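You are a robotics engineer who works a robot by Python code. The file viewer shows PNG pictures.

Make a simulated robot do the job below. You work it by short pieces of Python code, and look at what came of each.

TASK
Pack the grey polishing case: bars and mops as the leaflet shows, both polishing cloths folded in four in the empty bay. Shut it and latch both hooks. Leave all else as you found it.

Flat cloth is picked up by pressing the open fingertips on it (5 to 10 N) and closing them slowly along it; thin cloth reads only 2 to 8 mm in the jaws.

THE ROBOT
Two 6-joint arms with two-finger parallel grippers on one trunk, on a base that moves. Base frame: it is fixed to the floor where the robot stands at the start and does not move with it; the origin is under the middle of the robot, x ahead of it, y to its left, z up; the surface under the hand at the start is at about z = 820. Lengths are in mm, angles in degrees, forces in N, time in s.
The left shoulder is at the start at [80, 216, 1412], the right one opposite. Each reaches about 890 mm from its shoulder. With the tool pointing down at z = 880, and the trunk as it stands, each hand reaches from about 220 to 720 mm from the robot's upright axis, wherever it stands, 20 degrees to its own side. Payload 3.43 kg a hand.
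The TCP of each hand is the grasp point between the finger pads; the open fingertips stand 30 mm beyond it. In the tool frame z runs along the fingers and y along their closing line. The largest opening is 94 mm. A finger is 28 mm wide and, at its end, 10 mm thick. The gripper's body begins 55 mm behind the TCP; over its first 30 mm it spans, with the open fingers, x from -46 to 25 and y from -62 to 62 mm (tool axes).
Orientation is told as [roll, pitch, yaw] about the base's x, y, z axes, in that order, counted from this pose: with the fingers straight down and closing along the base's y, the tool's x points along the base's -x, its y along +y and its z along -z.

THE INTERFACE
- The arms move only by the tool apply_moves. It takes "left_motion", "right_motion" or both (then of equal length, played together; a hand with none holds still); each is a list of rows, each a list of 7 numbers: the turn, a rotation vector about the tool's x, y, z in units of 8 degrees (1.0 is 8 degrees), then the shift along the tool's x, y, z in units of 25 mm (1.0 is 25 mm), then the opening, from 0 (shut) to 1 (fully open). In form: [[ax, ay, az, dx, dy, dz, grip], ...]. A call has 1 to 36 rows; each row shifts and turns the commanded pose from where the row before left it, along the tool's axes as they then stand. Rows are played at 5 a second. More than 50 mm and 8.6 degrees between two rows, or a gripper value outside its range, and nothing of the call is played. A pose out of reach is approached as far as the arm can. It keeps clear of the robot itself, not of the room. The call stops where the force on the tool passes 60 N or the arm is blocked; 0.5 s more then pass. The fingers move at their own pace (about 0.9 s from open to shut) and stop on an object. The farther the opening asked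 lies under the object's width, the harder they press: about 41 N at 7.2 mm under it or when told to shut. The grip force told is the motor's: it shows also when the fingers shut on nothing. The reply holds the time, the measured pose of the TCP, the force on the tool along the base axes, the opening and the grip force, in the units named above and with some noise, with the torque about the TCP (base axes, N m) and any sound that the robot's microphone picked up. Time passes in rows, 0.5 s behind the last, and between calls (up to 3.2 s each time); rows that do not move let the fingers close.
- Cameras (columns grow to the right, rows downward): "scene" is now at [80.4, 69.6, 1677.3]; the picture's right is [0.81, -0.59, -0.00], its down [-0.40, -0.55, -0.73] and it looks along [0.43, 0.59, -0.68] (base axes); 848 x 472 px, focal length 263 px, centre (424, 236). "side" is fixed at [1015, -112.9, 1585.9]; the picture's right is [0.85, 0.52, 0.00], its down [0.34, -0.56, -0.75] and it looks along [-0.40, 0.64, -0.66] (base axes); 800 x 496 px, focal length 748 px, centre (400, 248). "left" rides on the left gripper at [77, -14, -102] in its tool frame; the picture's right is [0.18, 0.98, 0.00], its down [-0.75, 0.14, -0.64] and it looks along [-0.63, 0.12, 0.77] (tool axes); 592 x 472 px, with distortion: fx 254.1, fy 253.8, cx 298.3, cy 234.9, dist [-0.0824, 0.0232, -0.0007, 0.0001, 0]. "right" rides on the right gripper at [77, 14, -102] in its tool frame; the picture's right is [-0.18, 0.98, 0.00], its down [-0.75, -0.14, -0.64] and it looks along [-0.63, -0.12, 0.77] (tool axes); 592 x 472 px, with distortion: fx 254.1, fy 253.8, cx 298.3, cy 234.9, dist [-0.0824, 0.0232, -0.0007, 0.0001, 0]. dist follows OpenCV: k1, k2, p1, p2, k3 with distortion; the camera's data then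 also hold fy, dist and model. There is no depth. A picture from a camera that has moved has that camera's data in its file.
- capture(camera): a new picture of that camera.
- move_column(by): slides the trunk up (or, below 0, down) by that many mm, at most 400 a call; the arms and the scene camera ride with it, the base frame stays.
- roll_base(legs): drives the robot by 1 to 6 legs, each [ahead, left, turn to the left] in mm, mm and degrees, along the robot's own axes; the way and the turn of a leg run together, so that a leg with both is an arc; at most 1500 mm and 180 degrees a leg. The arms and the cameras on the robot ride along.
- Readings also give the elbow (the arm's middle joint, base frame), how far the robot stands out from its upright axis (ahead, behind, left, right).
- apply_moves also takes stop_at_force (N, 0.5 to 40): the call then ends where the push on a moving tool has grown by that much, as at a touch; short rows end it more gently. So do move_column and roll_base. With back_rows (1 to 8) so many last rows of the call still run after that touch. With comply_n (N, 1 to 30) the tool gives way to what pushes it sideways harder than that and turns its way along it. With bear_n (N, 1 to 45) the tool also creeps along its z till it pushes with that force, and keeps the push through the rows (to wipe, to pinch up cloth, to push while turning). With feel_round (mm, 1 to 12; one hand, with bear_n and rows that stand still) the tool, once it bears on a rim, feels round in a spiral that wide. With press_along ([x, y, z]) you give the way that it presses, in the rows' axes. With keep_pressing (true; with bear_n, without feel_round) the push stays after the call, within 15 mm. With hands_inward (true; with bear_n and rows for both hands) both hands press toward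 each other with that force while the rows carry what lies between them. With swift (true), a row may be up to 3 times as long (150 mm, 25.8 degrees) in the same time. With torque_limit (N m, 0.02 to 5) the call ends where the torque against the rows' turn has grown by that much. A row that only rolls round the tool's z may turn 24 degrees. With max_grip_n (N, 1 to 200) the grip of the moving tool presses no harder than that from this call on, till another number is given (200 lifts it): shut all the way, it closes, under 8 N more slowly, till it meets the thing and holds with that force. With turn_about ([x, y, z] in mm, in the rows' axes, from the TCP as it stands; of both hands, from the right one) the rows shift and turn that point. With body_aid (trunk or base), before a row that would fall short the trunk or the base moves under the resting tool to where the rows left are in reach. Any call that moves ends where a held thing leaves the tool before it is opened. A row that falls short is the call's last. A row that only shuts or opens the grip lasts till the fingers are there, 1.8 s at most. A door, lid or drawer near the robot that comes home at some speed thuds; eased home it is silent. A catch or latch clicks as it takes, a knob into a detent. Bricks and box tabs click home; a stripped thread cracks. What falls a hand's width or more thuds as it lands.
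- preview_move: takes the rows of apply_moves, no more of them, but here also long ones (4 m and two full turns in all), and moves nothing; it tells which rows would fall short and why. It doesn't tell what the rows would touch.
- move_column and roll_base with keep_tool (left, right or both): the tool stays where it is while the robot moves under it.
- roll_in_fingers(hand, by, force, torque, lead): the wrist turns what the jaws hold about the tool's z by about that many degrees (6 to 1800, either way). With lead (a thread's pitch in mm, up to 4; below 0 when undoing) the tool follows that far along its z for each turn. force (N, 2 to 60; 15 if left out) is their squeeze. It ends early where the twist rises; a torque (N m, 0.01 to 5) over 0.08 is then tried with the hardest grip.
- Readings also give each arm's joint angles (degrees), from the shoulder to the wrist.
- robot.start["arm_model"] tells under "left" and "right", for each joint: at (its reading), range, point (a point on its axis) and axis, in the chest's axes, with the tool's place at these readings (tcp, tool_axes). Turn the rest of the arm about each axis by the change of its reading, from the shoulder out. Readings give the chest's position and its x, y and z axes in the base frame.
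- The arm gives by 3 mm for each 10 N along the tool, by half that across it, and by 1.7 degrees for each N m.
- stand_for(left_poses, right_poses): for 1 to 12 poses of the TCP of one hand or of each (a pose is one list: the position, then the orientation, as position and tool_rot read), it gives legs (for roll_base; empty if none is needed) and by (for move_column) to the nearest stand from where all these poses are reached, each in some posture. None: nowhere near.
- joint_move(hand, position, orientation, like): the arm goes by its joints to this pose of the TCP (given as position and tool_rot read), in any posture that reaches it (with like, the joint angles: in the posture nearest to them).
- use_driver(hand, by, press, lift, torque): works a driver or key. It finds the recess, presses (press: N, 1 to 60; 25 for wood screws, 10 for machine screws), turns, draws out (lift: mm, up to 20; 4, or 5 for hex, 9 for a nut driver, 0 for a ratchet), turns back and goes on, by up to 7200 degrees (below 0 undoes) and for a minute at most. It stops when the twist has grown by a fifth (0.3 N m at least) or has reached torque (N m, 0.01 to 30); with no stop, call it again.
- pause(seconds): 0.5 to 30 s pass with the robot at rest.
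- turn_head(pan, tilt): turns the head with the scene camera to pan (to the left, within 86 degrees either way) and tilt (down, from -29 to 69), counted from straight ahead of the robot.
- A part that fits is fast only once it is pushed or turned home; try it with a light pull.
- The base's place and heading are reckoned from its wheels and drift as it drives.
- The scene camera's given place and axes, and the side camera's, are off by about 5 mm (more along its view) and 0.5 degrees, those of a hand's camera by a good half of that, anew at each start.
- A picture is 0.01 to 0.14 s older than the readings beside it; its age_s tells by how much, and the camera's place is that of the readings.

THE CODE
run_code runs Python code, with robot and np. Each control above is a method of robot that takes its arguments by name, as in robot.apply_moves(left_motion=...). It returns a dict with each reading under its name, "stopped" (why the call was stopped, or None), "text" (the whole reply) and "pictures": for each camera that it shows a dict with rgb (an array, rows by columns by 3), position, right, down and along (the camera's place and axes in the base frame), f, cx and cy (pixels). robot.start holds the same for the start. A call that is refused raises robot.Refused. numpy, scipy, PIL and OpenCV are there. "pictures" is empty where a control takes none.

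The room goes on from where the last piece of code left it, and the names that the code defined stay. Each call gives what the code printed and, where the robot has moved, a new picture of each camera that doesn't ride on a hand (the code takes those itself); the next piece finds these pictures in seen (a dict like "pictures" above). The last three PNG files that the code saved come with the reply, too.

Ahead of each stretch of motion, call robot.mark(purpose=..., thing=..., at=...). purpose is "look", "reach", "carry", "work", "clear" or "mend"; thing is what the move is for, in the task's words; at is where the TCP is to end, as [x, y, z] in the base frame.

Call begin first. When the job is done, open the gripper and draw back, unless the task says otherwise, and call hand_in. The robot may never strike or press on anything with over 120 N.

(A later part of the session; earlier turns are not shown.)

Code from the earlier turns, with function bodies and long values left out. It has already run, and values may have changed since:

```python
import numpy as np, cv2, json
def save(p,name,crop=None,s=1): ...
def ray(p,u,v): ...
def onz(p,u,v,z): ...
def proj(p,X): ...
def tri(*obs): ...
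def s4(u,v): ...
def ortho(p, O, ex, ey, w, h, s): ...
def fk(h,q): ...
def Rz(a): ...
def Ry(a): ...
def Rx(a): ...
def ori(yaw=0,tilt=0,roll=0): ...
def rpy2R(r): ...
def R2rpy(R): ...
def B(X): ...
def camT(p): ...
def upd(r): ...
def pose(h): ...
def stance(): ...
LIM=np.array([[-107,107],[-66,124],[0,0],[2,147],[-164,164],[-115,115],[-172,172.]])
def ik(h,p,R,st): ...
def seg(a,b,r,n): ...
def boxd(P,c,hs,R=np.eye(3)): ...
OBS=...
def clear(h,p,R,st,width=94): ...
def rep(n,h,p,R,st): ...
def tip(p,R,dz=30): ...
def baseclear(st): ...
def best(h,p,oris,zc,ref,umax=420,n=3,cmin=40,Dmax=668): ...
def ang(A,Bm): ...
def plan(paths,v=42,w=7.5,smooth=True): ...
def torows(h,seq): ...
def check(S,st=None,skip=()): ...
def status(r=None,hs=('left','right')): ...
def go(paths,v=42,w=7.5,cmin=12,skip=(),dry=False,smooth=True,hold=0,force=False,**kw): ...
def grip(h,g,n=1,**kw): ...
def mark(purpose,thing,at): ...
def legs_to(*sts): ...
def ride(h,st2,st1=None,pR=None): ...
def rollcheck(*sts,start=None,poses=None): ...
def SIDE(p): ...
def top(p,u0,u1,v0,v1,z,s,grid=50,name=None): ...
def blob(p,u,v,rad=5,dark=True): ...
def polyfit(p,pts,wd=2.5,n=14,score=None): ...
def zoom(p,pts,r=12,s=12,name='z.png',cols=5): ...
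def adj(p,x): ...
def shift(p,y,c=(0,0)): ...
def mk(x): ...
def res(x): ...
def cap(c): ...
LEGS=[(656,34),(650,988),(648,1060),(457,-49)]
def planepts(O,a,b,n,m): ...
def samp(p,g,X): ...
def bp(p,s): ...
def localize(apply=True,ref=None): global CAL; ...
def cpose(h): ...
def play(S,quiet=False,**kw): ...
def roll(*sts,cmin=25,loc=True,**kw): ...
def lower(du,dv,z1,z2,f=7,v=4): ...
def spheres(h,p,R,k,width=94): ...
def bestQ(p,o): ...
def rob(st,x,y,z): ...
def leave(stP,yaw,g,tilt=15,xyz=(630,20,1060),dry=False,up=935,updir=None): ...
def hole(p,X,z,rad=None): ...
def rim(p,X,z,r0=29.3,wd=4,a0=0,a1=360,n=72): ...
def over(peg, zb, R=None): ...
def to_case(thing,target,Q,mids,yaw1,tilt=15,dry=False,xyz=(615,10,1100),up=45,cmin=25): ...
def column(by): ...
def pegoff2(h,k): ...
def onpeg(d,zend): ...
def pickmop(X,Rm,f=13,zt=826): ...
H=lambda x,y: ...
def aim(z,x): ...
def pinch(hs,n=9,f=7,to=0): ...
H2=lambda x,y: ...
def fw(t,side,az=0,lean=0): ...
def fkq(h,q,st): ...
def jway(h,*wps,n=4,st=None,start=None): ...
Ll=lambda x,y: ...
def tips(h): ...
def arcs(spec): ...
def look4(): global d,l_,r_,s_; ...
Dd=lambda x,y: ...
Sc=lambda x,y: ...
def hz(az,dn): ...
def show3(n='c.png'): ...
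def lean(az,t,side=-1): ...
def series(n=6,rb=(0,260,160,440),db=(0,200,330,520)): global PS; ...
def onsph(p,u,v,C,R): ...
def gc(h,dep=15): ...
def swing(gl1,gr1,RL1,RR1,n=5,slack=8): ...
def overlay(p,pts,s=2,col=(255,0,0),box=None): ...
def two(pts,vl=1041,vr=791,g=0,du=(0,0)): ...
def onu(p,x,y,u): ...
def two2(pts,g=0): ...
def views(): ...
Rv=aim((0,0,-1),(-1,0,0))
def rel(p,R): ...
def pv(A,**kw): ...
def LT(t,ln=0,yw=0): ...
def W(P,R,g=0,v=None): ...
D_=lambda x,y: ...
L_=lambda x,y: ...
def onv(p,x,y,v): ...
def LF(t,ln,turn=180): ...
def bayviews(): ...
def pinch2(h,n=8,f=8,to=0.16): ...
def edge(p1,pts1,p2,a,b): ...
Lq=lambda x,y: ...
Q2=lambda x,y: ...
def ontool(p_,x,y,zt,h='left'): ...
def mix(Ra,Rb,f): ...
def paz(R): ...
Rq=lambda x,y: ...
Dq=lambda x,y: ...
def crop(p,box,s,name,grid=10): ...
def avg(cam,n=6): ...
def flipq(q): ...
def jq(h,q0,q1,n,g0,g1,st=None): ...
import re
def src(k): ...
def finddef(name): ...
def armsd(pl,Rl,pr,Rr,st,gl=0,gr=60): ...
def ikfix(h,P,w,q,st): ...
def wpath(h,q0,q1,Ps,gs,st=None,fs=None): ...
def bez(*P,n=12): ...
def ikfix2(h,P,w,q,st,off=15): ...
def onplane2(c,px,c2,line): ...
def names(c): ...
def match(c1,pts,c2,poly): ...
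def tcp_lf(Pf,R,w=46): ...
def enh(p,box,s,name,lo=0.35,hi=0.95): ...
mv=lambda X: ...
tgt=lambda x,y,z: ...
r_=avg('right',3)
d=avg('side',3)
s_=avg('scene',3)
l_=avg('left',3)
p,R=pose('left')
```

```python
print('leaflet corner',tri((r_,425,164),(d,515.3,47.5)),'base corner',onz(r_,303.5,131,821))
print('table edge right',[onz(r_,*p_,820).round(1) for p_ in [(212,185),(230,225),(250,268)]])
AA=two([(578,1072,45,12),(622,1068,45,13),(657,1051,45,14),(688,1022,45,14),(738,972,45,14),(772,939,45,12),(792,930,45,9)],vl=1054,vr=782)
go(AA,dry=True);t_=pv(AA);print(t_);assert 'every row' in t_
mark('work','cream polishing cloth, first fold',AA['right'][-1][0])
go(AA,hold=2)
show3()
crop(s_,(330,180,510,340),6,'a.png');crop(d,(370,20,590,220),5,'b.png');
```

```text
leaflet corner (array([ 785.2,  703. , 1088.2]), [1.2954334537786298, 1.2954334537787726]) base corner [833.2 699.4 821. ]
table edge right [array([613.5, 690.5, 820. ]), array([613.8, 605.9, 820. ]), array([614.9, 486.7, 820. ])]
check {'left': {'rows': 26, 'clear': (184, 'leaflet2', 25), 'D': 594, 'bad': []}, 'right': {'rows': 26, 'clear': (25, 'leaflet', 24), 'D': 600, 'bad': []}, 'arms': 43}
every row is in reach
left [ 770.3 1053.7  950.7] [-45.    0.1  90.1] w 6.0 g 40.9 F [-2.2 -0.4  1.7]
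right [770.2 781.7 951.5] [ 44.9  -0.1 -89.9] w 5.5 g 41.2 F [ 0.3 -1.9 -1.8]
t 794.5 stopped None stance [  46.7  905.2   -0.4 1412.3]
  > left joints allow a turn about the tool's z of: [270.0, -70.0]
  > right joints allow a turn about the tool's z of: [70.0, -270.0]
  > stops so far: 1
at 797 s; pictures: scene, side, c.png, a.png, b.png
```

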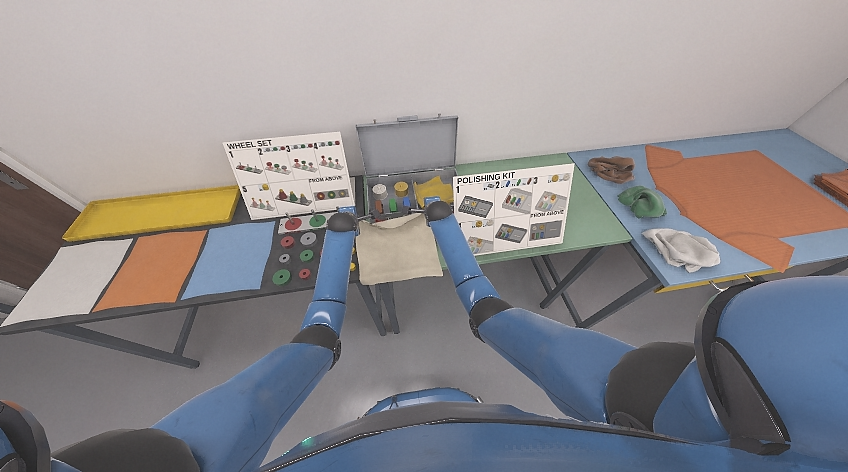

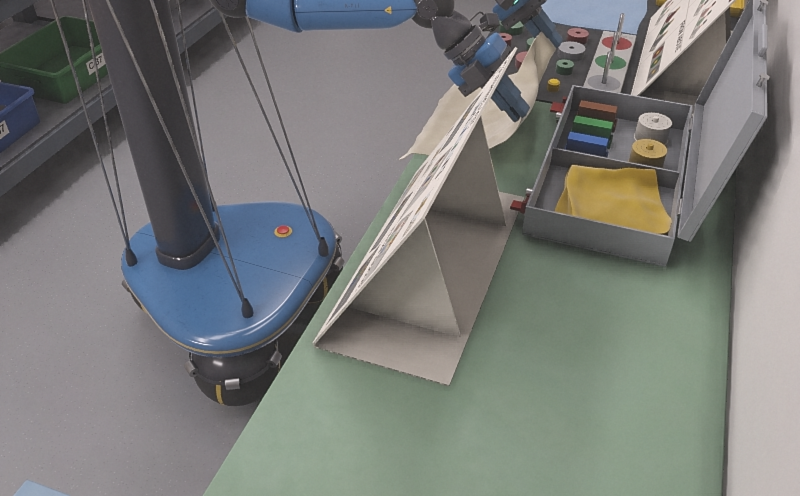

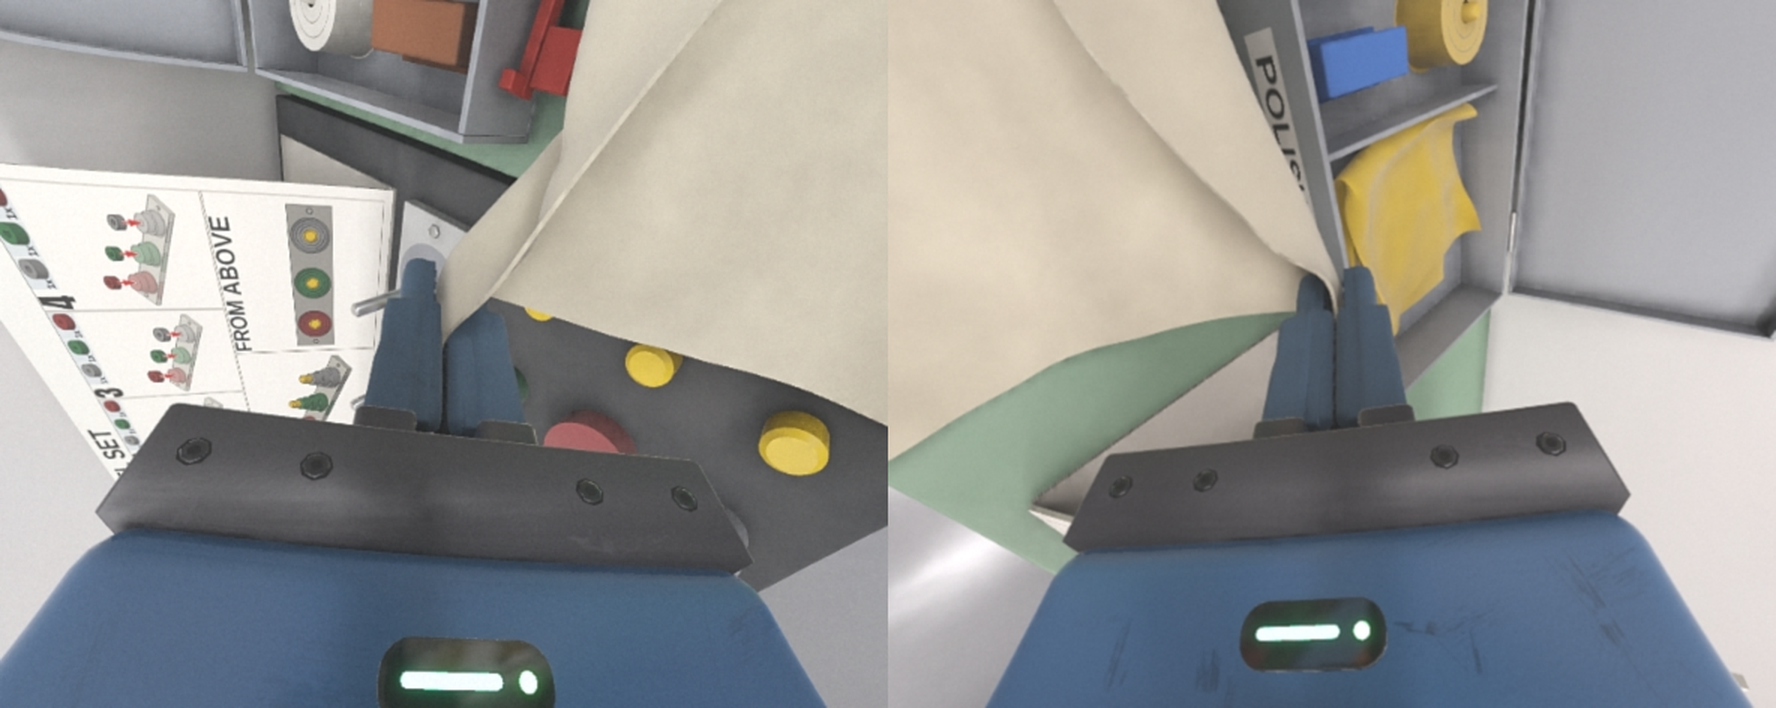

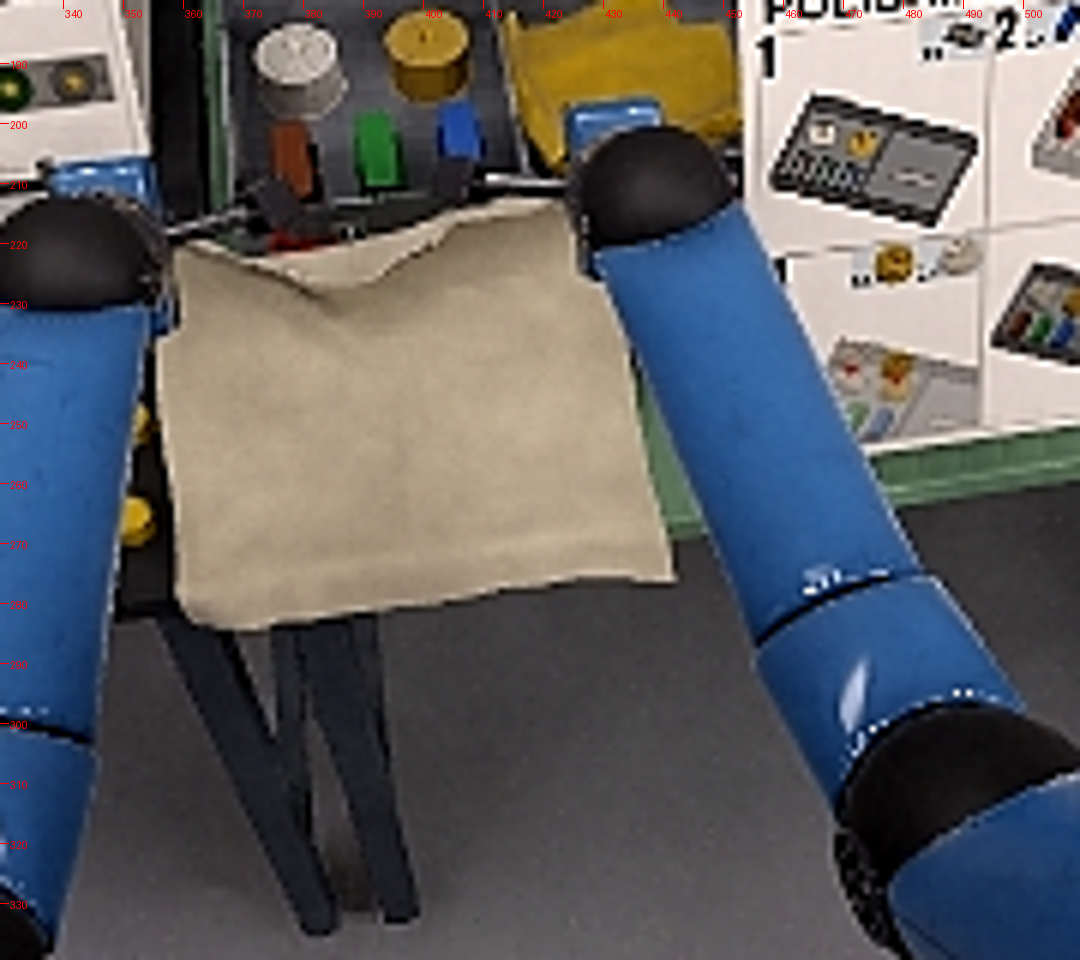

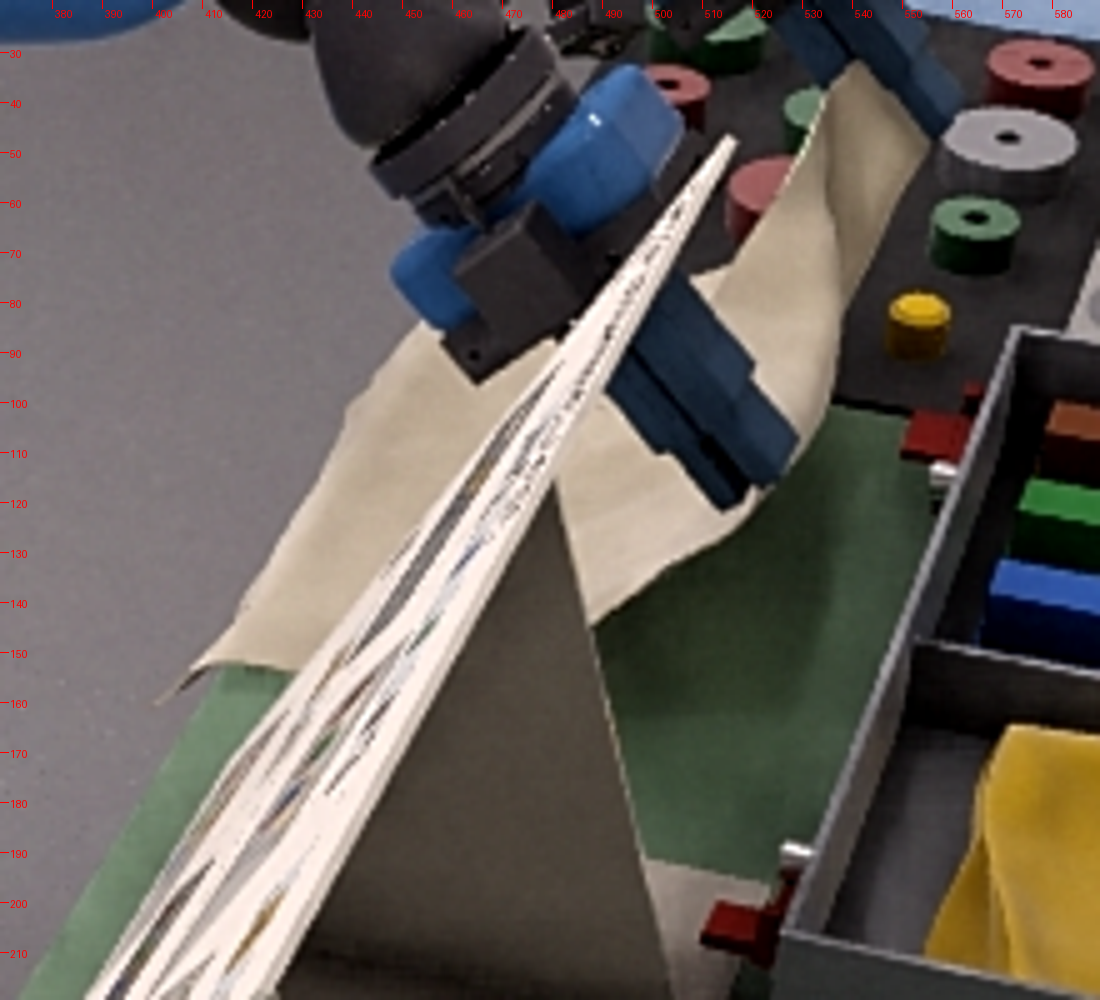

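```python
r_=avg('right',2);d=avg('side',4);s_=avg('scene',4);l_=avg('left',2)
print('D',tri((s_,442,276.3),(d,400.5,160.5)))
print('right edge (right cam)',[onz(r_,*p_,824).round() for p_ in [(2,305),(60,272),(118,238),(200,213)]])
print('right edge (side)',[onz(d,*p_,824).round() for p_ in [(412,152),(428,153)]])
print('left edge (left cam)',[onz(l_,*p_,824).round() for p_ in [(590,279),(530,256),(455,233)]])
print('scene near edge',[onz(s_,*p_,815).round() for p_ in [(360,279),(367,284),(390,282),(425,275.7),(442,276.3)]])
print('scene table edge',[onz(s_,*p_,820).round() for p_ in [(352,281),(444,267),(480,262)]])
crop(d,(385,70,475,170),11,'b.png');crop(s_,(340,255,460,295),11,'a.png');
```

```text
D (array([581.9, 771.2, 796.4]), [1.6848897032600976, 1.6848897032604426])
right edge (right cam) [array([622., 765., 824.]), array([657., 765., 824.]), array([699., 765., 824.]), array([764., 747., 824.])]
right edge (side) [array([607., 768., 824.]), array([635., 775., 824.])]
left edge (left cam) [array([ 635., 1056.,  824.]), array([ 666., 1062.,  824.]), array([ 714., 1075.,  824.])]
scene near edge [array([ 603., 1063.,  815.]), array([ 580., 1039.,  815.]), array([576., 958., 815.]), array([582., 833., 815.]), array([571., 773., 815.])]
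scene table edge [array([ 597., 1090.,  820.]), array([604., 760., 820.]), array([606., 625., 820.])]
at 809 s; pictures: b.png, a.png
```

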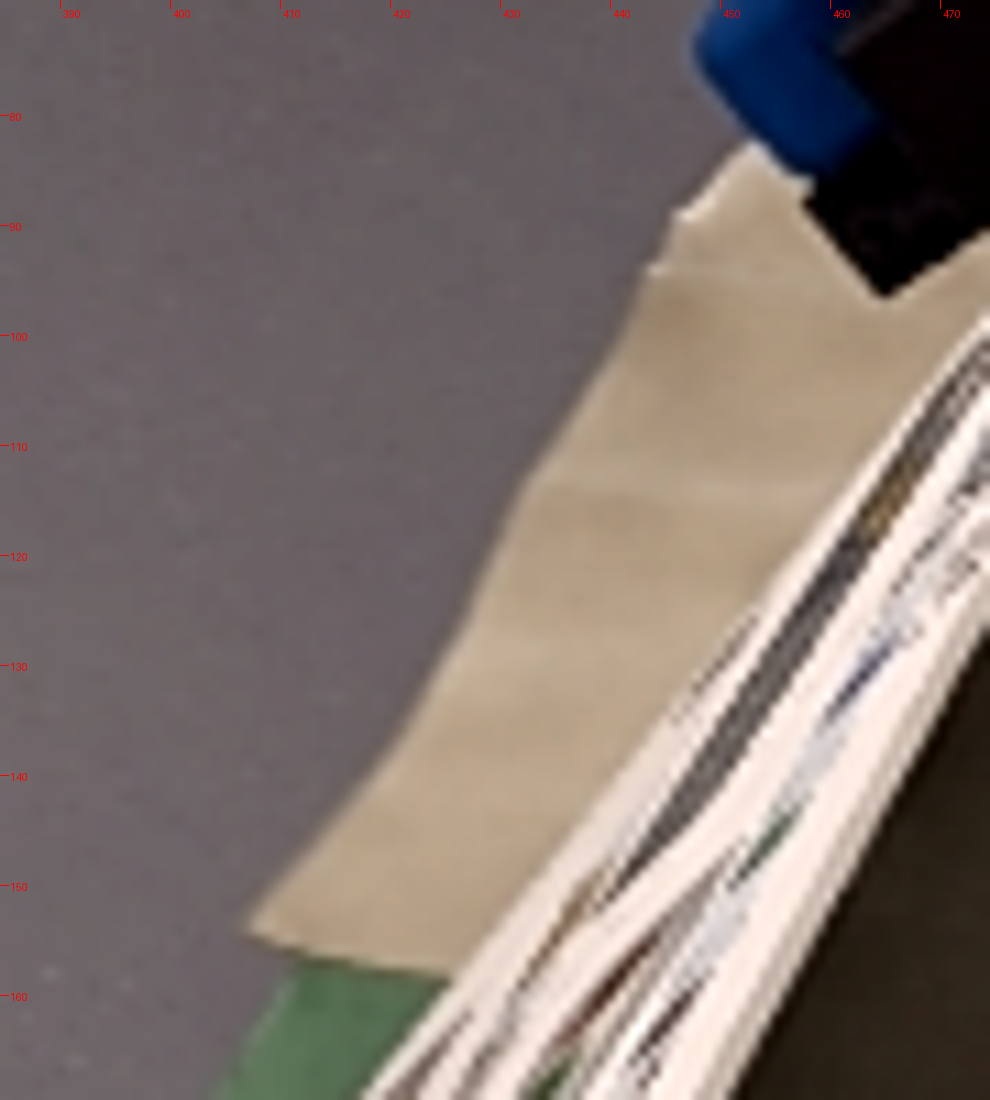

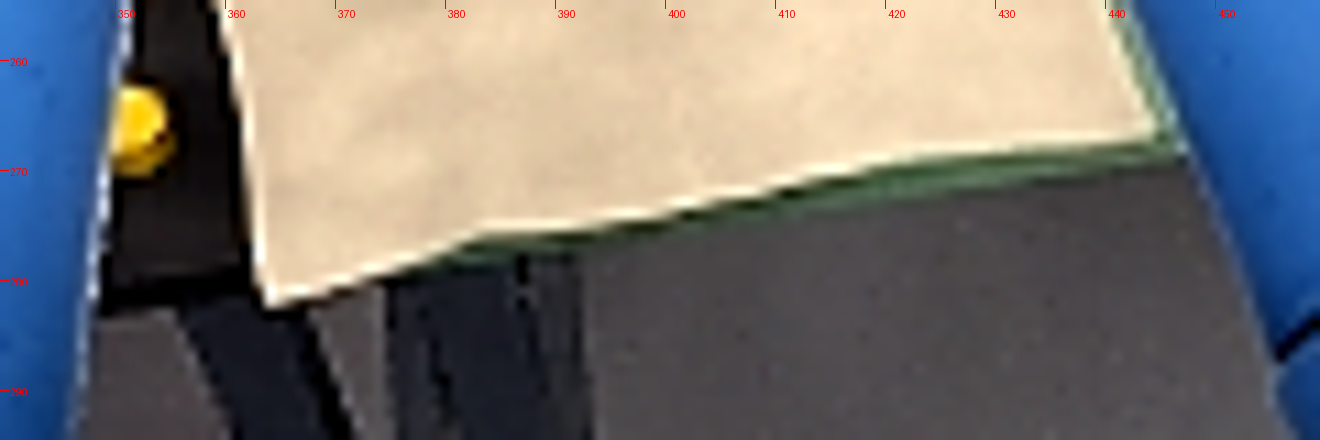

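```python
AA=two2([(775,928,46,1,1052,780,12),(752,928,47,2,1051,779,14),(728,918,48,3,1050,778,15),(694,888,52,7,1049,777,14),(672,864,54,9,1048,776,10)])
go(AA,dry=True);t_=pv(AA);print(t_);assert 'every row' in t_
mark('work','cream polishing cloth, first fold',AA['right'][-1][0])
go(AA,hold=2)
show3()
crop(s_,(330,200,480,320),7,'a.png');crop(d,(380,20,580,220),5,'b.png');
```

```text
check {'left': {'rows': 14, 'clear': (186, 'leaflet2', 0), 'D': 591, 'bad': []}, 'right': {'rows': 14, 'clear': (24, 'leaflet', 1), 'D': 597, 'bad': []}, 'arms': 57}
every row is in reach
left [ 647.4 1052.9  881. ] [-54.2   5.3  82.8] w 6.0 g 41.2 F [-0.3 -0.6  2.9]
right [647.6 771.4 881.5] [ 54.1   5.  -82.8] w 5.6 g 41.4 F [ 2.  -0.3  0.1]
t 816.1 stopped None stance [  46.8  905.2   -0.4 1412.3]
  > left joints allow a turn about the tool's z of: [260.0, -80.0]
  > right joints allow a turn about the tool's z of: [80.0, -260.0]
  > stops so far: 1
at 819 s; pictures: scene, side, c.png, a.png, b.png
```

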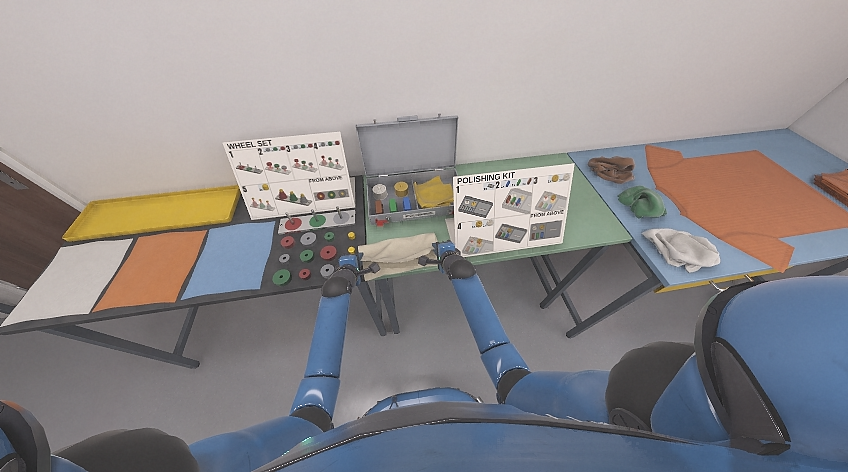

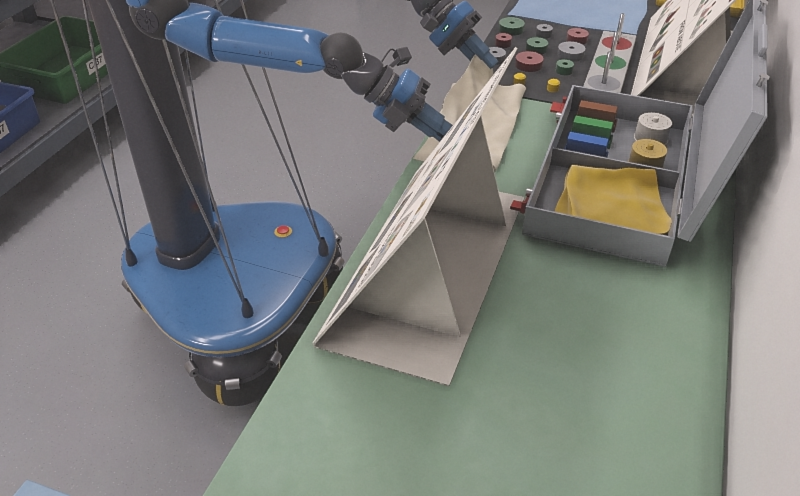

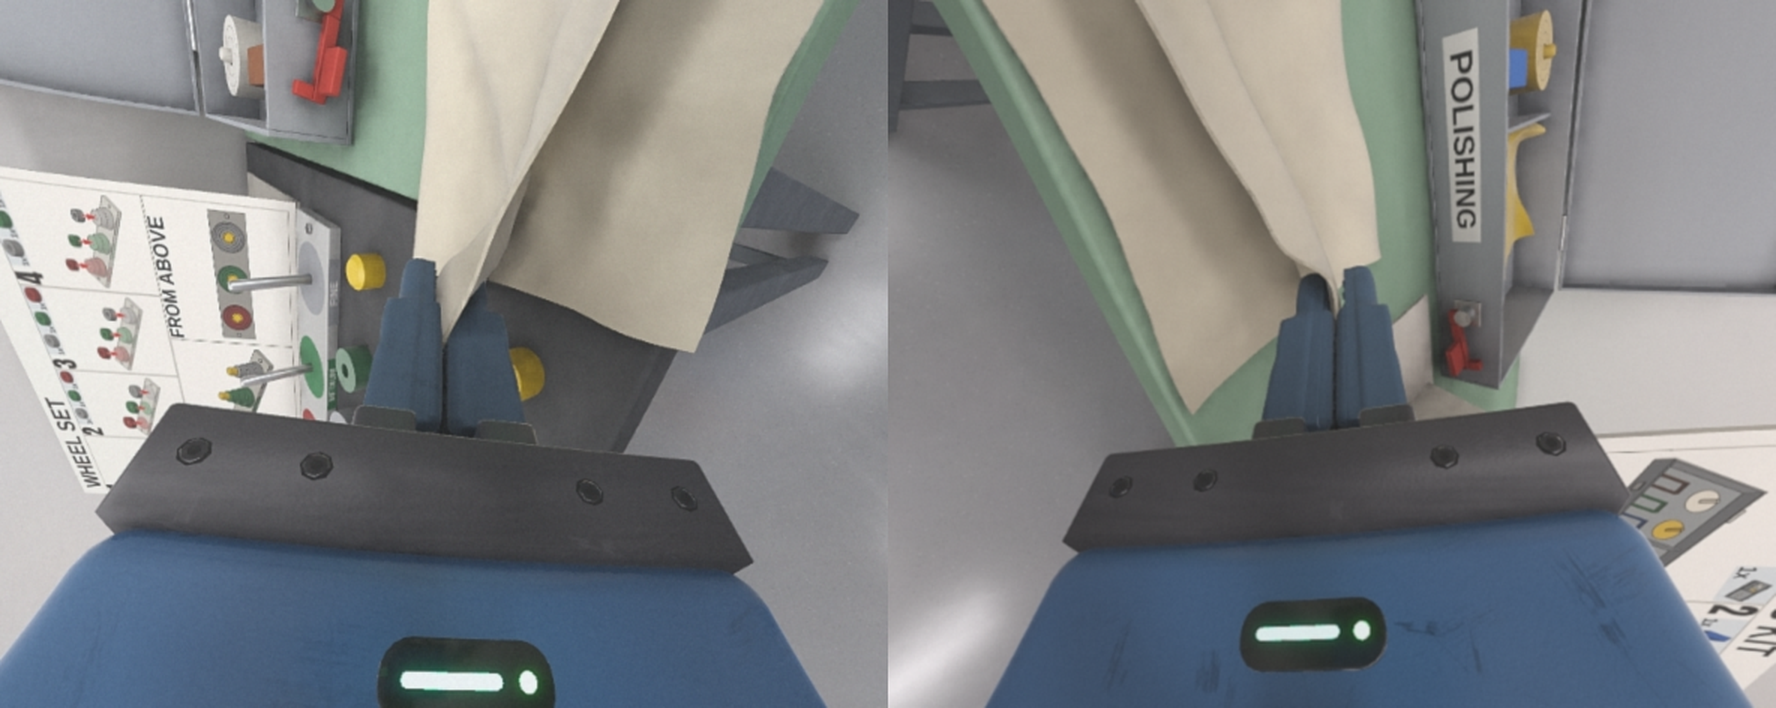

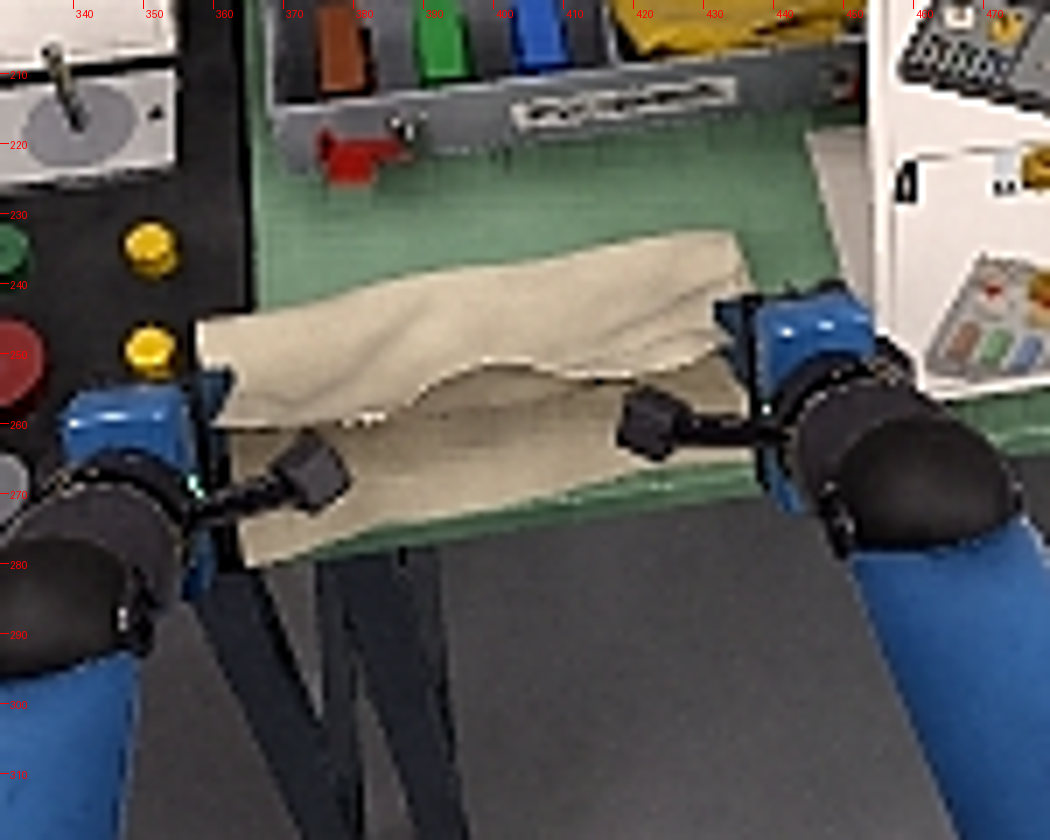

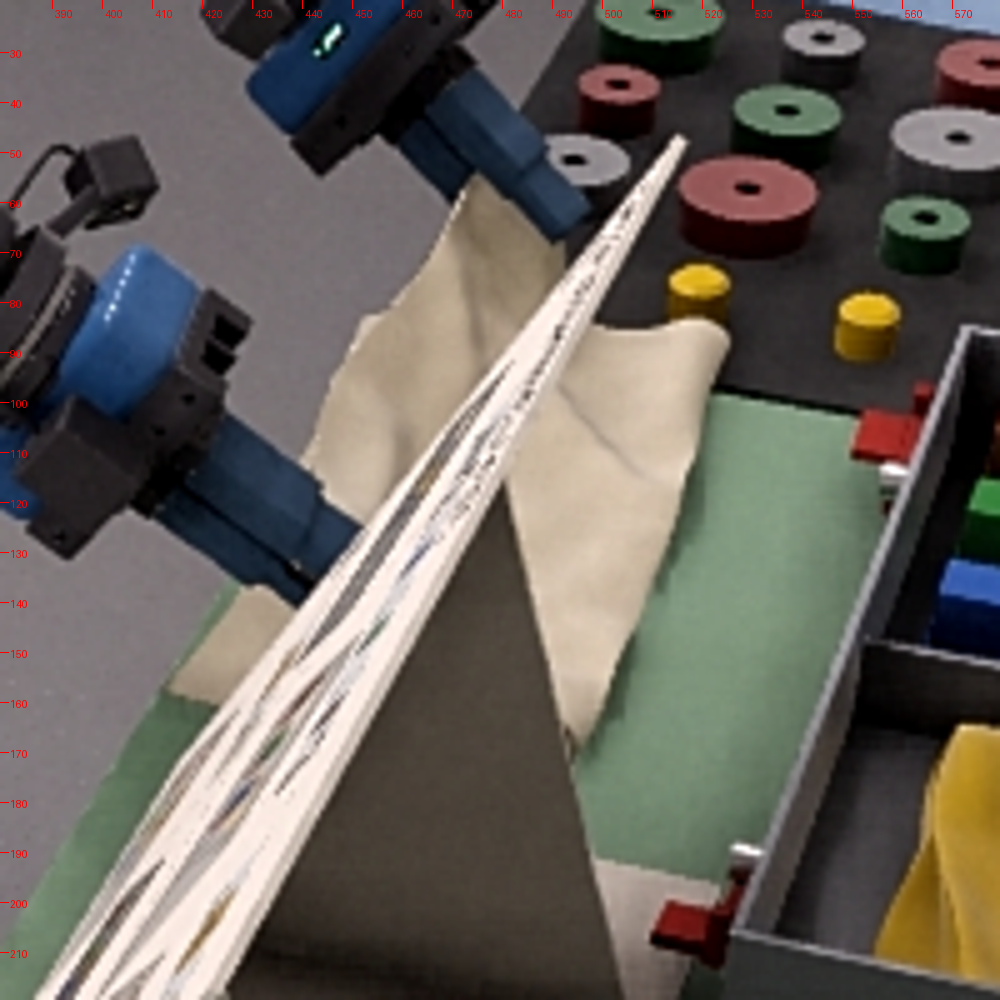

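```python
r_=cap('right');l_=cap('left')
crop(r_,(120,130,340,310),5,'a.png');crop(l_,(290,90,530,310),5,'b.png')
print('D',onz(r_,203.3,276,823),tri((r_,203.3,276),(d,413,157.5)),'edge',onz(r_,255,228,823),'near',onz(r_,147,135,823))
print('C',onz(l_,463.3,234,823),tri((l_,463.3,234),(s_,365,280.5)),'edge',onz(l_,335,190,823),'near',onz(l_,509,85,823))
print('fold R',onz(r_,327.5,172,832),'fold L',onz(l_,277,160,832))
print('table edge',[onz(r_,*p_,820).round(1) for p_ in [(203,296),(140,180),(90,90)]],[onz(r_,*p_,817).round(1) for p_ in [(192,296),(128,180)]])
```

```text
D [617.2 740.2 823. ] (array([616. , 744.7, 829.1]), [1.05106246937662, 1.051062469376651]) edge [667.4 747.6 823. ] near [621.6 826.6 823. ]
C [ 592.4 1038.6  823. ] (array([ 595.8, 1044.5,  810.9]), [1.9973068253741828, 1.997306825374301]) edge [ 679.5 1052.3  823. ] near [604.8 974.3 823. ]
fold R [757.7 758.6 832. ] fold L [ 742.7 1050.2  832. ]
table edge [array([612.2, 725.5, 820. ]), array([610.1, 807.7, 820. ]), array([607.9, 849.2, 820. ])] [array([606.8, 728.8, 817. ]), array([605.8, 809.3, 817. ])]
at 824 s; pictures: a.png, b.png
```

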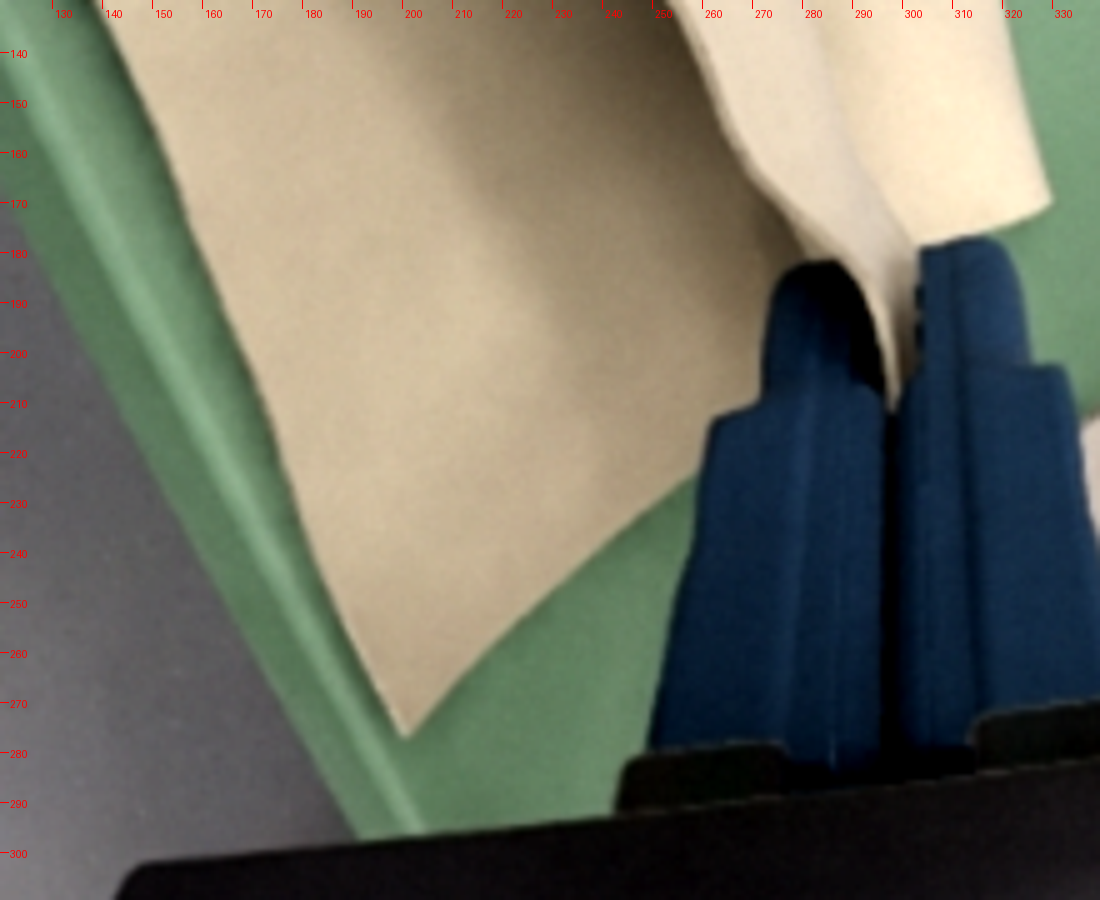

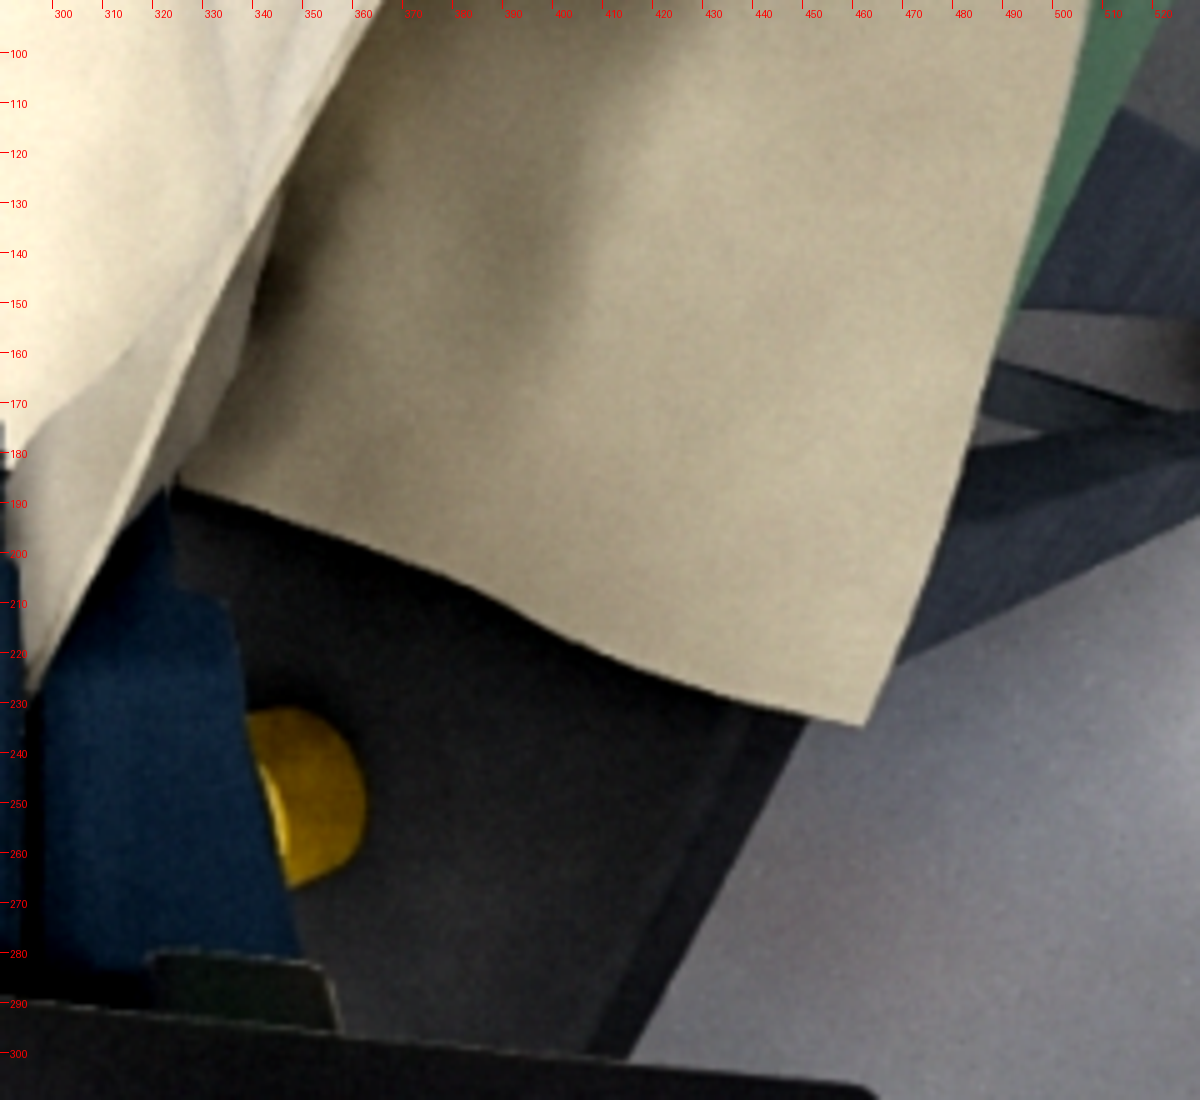

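```python
print(finddef('baseclear')[-1][1]);print(finddef('rollcheck')[-1][1]);print(finddef('roll')[-1][1]);print(finddef('column')[-1][1]);print(finddef('rob')[-1][1])
def LTi(t,ln): return LT(t,ln)
RP1=fw(90,1,62)
print(RP1.round(2),LT(28,-90).round(2))
KEY=[((715,761,820),Rv,(594,770,820),RP1),
     ((715,790,1000),LT(0,15),(596,790,1000),LT(28,-25)),
     ((760,830,1150),LT(0,35),(640,830,1150),LT(28,20)),
     ((1015,800,1125),LT(2,45),(893,800,1125),LT(28,30)),
     ((1015,690,975),LT(2,35),(893,690,975),LT(28,30)),
     ((1015,770,872),LT(2,40),(893,770,872),LT(28,38))]
def score(st,keys=KEY,verbose=False):
    m=1e9
    for TL,RL,TR,RR in keys:
        a=armsd(tip(np.array(TL,float),RL),RL,tip(np.array(TR,float),RR),RR,st,20,20)
        if a is None: return -999
        dd,ka,kb=a
        s=[dd+5]
        for k in (ka,kb):
            mm=np.minimum(k['q']-LIM[:,0],LIM[:,1]-k['q']);mm[2]=99
            s+=[mm.min()*2,670-k['D'],min(k['c'].values())+15]
        if verbose: print(round(dd),ka['q'].round(),round(ka['D']),{n:round(c) for n,c in ka['c'].items() if c<60},kb['q'].round(),round(kb['D']),{n:round(c) for n,c in kb['c'].items() if c<60})
        m=min(m,min(s))
    return m
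res=[]
for u in (260,300,330,345):
  for v in (820,860,900,940,980,1020):
    for yw in (-35,-25,-15,-5,5):
      for z in (1290,1350,1412):
        st_=np.array([u,v,yw,z],float);bc=baseclear(st_)
        bc=bc[0] if hasattr(bc,'__len__') else bc
        if bc<25: continue
        res.append((round(score(st_),1),u,v,yw,z,round(bc)))
res.sort(reverse=True);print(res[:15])
score(np.array(res[0][1:5],float),verbose=True)
```

```text
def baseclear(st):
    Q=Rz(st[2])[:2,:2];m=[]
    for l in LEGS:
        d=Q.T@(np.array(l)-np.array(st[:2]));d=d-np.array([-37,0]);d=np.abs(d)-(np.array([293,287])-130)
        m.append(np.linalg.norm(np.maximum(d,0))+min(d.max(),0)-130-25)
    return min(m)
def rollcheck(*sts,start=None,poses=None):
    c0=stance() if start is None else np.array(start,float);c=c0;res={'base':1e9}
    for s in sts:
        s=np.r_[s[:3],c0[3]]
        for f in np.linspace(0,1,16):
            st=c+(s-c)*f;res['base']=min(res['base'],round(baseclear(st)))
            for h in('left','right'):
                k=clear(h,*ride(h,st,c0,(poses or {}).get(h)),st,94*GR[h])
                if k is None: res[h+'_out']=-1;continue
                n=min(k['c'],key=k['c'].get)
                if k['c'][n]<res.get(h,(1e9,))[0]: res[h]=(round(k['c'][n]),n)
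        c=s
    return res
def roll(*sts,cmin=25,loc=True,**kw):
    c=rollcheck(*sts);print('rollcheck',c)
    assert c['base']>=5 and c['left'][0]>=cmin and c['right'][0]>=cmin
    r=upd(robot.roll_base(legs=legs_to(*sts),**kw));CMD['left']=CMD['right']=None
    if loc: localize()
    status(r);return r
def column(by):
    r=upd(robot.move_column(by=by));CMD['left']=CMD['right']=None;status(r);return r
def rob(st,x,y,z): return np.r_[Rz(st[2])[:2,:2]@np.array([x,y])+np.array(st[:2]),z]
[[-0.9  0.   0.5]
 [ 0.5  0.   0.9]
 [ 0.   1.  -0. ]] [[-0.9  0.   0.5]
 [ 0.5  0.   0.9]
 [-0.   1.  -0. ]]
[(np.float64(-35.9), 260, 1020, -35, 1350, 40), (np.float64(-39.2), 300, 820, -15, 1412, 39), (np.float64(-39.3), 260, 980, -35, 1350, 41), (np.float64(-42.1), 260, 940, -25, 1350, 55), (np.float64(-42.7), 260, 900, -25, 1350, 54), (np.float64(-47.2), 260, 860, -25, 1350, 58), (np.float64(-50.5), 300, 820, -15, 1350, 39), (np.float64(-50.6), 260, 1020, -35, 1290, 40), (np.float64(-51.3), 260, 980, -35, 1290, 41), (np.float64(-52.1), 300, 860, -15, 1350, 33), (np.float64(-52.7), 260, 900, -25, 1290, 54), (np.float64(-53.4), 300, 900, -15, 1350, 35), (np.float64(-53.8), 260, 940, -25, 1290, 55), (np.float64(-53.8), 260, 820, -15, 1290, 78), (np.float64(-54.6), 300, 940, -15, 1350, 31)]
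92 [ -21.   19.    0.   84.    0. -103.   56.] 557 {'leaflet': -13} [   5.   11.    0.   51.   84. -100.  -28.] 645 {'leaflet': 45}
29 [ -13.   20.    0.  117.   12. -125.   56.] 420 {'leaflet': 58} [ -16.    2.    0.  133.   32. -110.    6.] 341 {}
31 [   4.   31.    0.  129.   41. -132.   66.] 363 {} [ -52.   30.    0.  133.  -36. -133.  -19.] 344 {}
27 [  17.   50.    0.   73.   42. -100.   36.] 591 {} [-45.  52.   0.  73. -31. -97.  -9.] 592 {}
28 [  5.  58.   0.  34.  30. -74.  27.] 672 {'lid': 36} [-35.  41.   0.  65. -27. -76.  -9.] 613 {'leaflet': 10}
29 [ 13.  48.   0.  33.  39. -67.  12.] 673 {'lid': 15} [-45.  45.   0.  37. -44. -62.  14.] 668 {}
at 824 s; pictures: none, as the robot has not moved
```

```python
print(LEGS)
c,h_,Rm_=OBS['leaflet'];OBS['leaflet']=(np.array([c[0],496.5,c[2]]),np.array([h_[0],208.,h_[2]]),Rm_)
def search(keys,us,vs,yws,zs,n=8):
    res=[]
    for u in us:
      for v in vs:
        for yw in yws:
          bc=baseclear(np.array([u,v,yw,0.]))
          if bc<22: continue
          for z in zs:
            res.append((round(float(score(np.array([u,v,yw,z],float),keys)),1),u,v,yw,z,round(bc)))
    res.sort(reverse=True);print(res[:n]);score(np.array(res[0][1:5],float),keys,verbose=True);return res
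for v in (700,760,820,880,940,1000,1060,1120):
    print(v,[(yw,max([u for u in range(200,460,5) if baseclear(np.array([u,v,yw,0.]))>=22] or [0])) for yw in(-45,-35,-25,-15,0,15)])
KL=[((1015,800,1125),LT(8,45),(893,800,1125),LT(33,30)),((1015,700,975),LT(8,38),(893,700,975),LT(33,33)),((1015,770,872),LT(8,40),(893,770,872),LT(33,38))]
res=search(KL,range(260,400,15),range(700,1100,40),(-35,-25,-15,-8,0,8),(1230,1290,1350,1412))
```

```text
[(656, 34), (650, 988), (648, 1060), (457, -49)]
700 [(-45, 455), (-35, 455), (-25, 455), (-15, 430), (0, 400), (15, 425)]
760 [(-45, 405), (-35, 390), (-25, 355), (-15, 345), (0, 360), (15, 395)]
820 [(-45, 345), (-35, 315), (-25, 310), (-15, 315), (0, 345), (15, 380)]
880 [(-45, 295), (-35, 285), (-25, 290), (-15, 310), (0, 345), (15, 365)]
940 [(-45, 270), (-35, 275), (-25, 290), (-15, 305), (0, 345), (15, 345)]
1000 [(-45, 275), (-35, 275), (-25, 290), (-15, 315), (0, 345), (15, 330)]
1060 [(-45, 270), (-35, 285), (-25, 310), (-15, 330), (0, 345), (15, 315)]
1120 [(-45, 290), (-35, 320), (-25, 340), (-15, 350), (0, 345), (15, 310)]
[(22.9, 275, 1060, -35, 1290, 33), (22.9, 275, 1020, -35, 1350, 25), (22.9, 260, 1060, -35, 1230, 48), (22.9, 260, 1020, -35, 1290, 40), (22.6, 290, 980, -25, 1350, 23), (21.6, 275, 1020, -35, 1290, 25), (20.4, 275, 940, -25, 1350, 40), (20.2, 260, 980, -25, 1290, 53)]
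18 [  11.   52.    0.   81.   37. -101.   45.] 566 {} [ -41.   51.    0.   85.  -29. -101.  -17.] 552 {}
19 [  1.  52.   0.  55.  26. -78.  38.] 638 {'lid': 45} [-32.  38.   0.  80. -26. -80. -17.] 569 {'leaflet': 14}
19 [  7.  41.   0.  57.  32. -72.  28.] 632 {'lid': 25} [-41.  34.   0.  66. -38. -68.  -2.] 611 {}
at 824 s; pictures: none, as the robot has not moved
```

```python
KG=[((715,775,820),Rv,(594,770,820),RP1),
    ((715,790,900),LT(2,8),(595,785,910),LT(30,-55)),
    ((718,810,1000),LT(5,20),(598,810,1005),LT(32,-15)),
    ((740,830,1130),LT(10,40),(620,830,1130),LT(35,25))]
res=search(KG,range(0,260,30),range(700,1100,40),(-35,-25,-15,0,10),(1230,1290,1350,1412),n=25)
print([r for r in res if r[4]==1350][:10]);print([r for r in res if r[4]==1412][:6])
```

```text
[(1.4, 60, 820, -15, 1350, 275), (0.8, 60, 860, -15, 1350, 273), (0.5, 30, 860, -15, 1290, 303), (0.4, 0, 820, -15, 1290, 335), (-0.2, 150, 820, -15, 1412, 186), (-0.7, 90, 860, -15, 1350, 243), (-0.8, 0, 780, -15, 1290, 341), (-1.3, 90, 900, -15, 1350, 243), (-1.4, 120, 940, -25, 1350, 194), (-1.7, 210, 900, -25, 1412, 104), (-2.3, 60, 740, 0, 1350, 318), (-2.6, 60, 980, -25, 1290, 253), (-2.7, 180, 940, -15, 1412, 151), (-3.0, 60, 780, -15, 1350, 282), (-3.1, 150, 860, -15, 1412, 183), (-3.1, 120, 740, 0, 1412, 259), (-3.4, 180, 900, -15, 1412, 153), (-3.6, 90, 940, -15, 1350, 241), (-3.8, 0, 860, -15, 1230, 333), (-3.9, 210, 980, -15, 1412, 123), (-3.9, 90, 820, -15, 1350, 246), (-4.2, 120, 780, 0, 1412, 252), (-4.3, 0, 740, -15, 1290, 349), (-4.4, 240, 1020, -15, 1412, 103), (-4.4, 180, 860, -15, 1412, 153)]
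92 [ -9.  38.   0.  52.   0. -91.  24.] 643 {'leaflet': 7} [-11.  19.   0.  39. 103. -70. -34.] 666 {'leaflet': 45}
55 [  -5.   34.    0.   74.    7. -103.   22.] 588 {'leaflet': 36} [-19.   7.   0.  96.  48. -65.  14.] 512 {}
17 [   2.   34.    0.   90.   20. -113.   24.] 534 {} [-38.  20.   0. 110.  -0. -95.  27.] 453 {}
12 [  12.   41.    0.   97.   43. -114.   33.] 509 {} [ -53.   41.    0.   94.  -42. -112.    6.] 518 {}
[(1.4, 60, 820, -15, 1350, 275), (0.8, 60, 860, -15, 1350, 273), (-0.7, 90, 860, -15, 1350, 243), (-1.3, 90, 900, -15, 1350, 243), (-1.4, 120, 940, -25, 1350, 194), (-2.3, 60, 740, 0, 1350, 318), (-3.0, 60, 780, -15, 1350, 282), (-3.6, 90, 940, -15, 1350, 241), (-3.9, 90, 820, -15, 1350, 246), (-4.8, 150, 980, -25, 1350, 163)]
[(-0.2, 150, 820, -15, 1412, 186), (-1.7, 210, 900, -25, 1412, 104), (-2.7, 180, 940, -15, 1412, 151), (-3.1, 150, 860, -15, 1412, 183), (-3.1, 120, 740, 0, 1412, 259), (-3.4, 180, 900, -15, 1412, 153)]
at 824 s; pictures: none, as the robot has not moved
```

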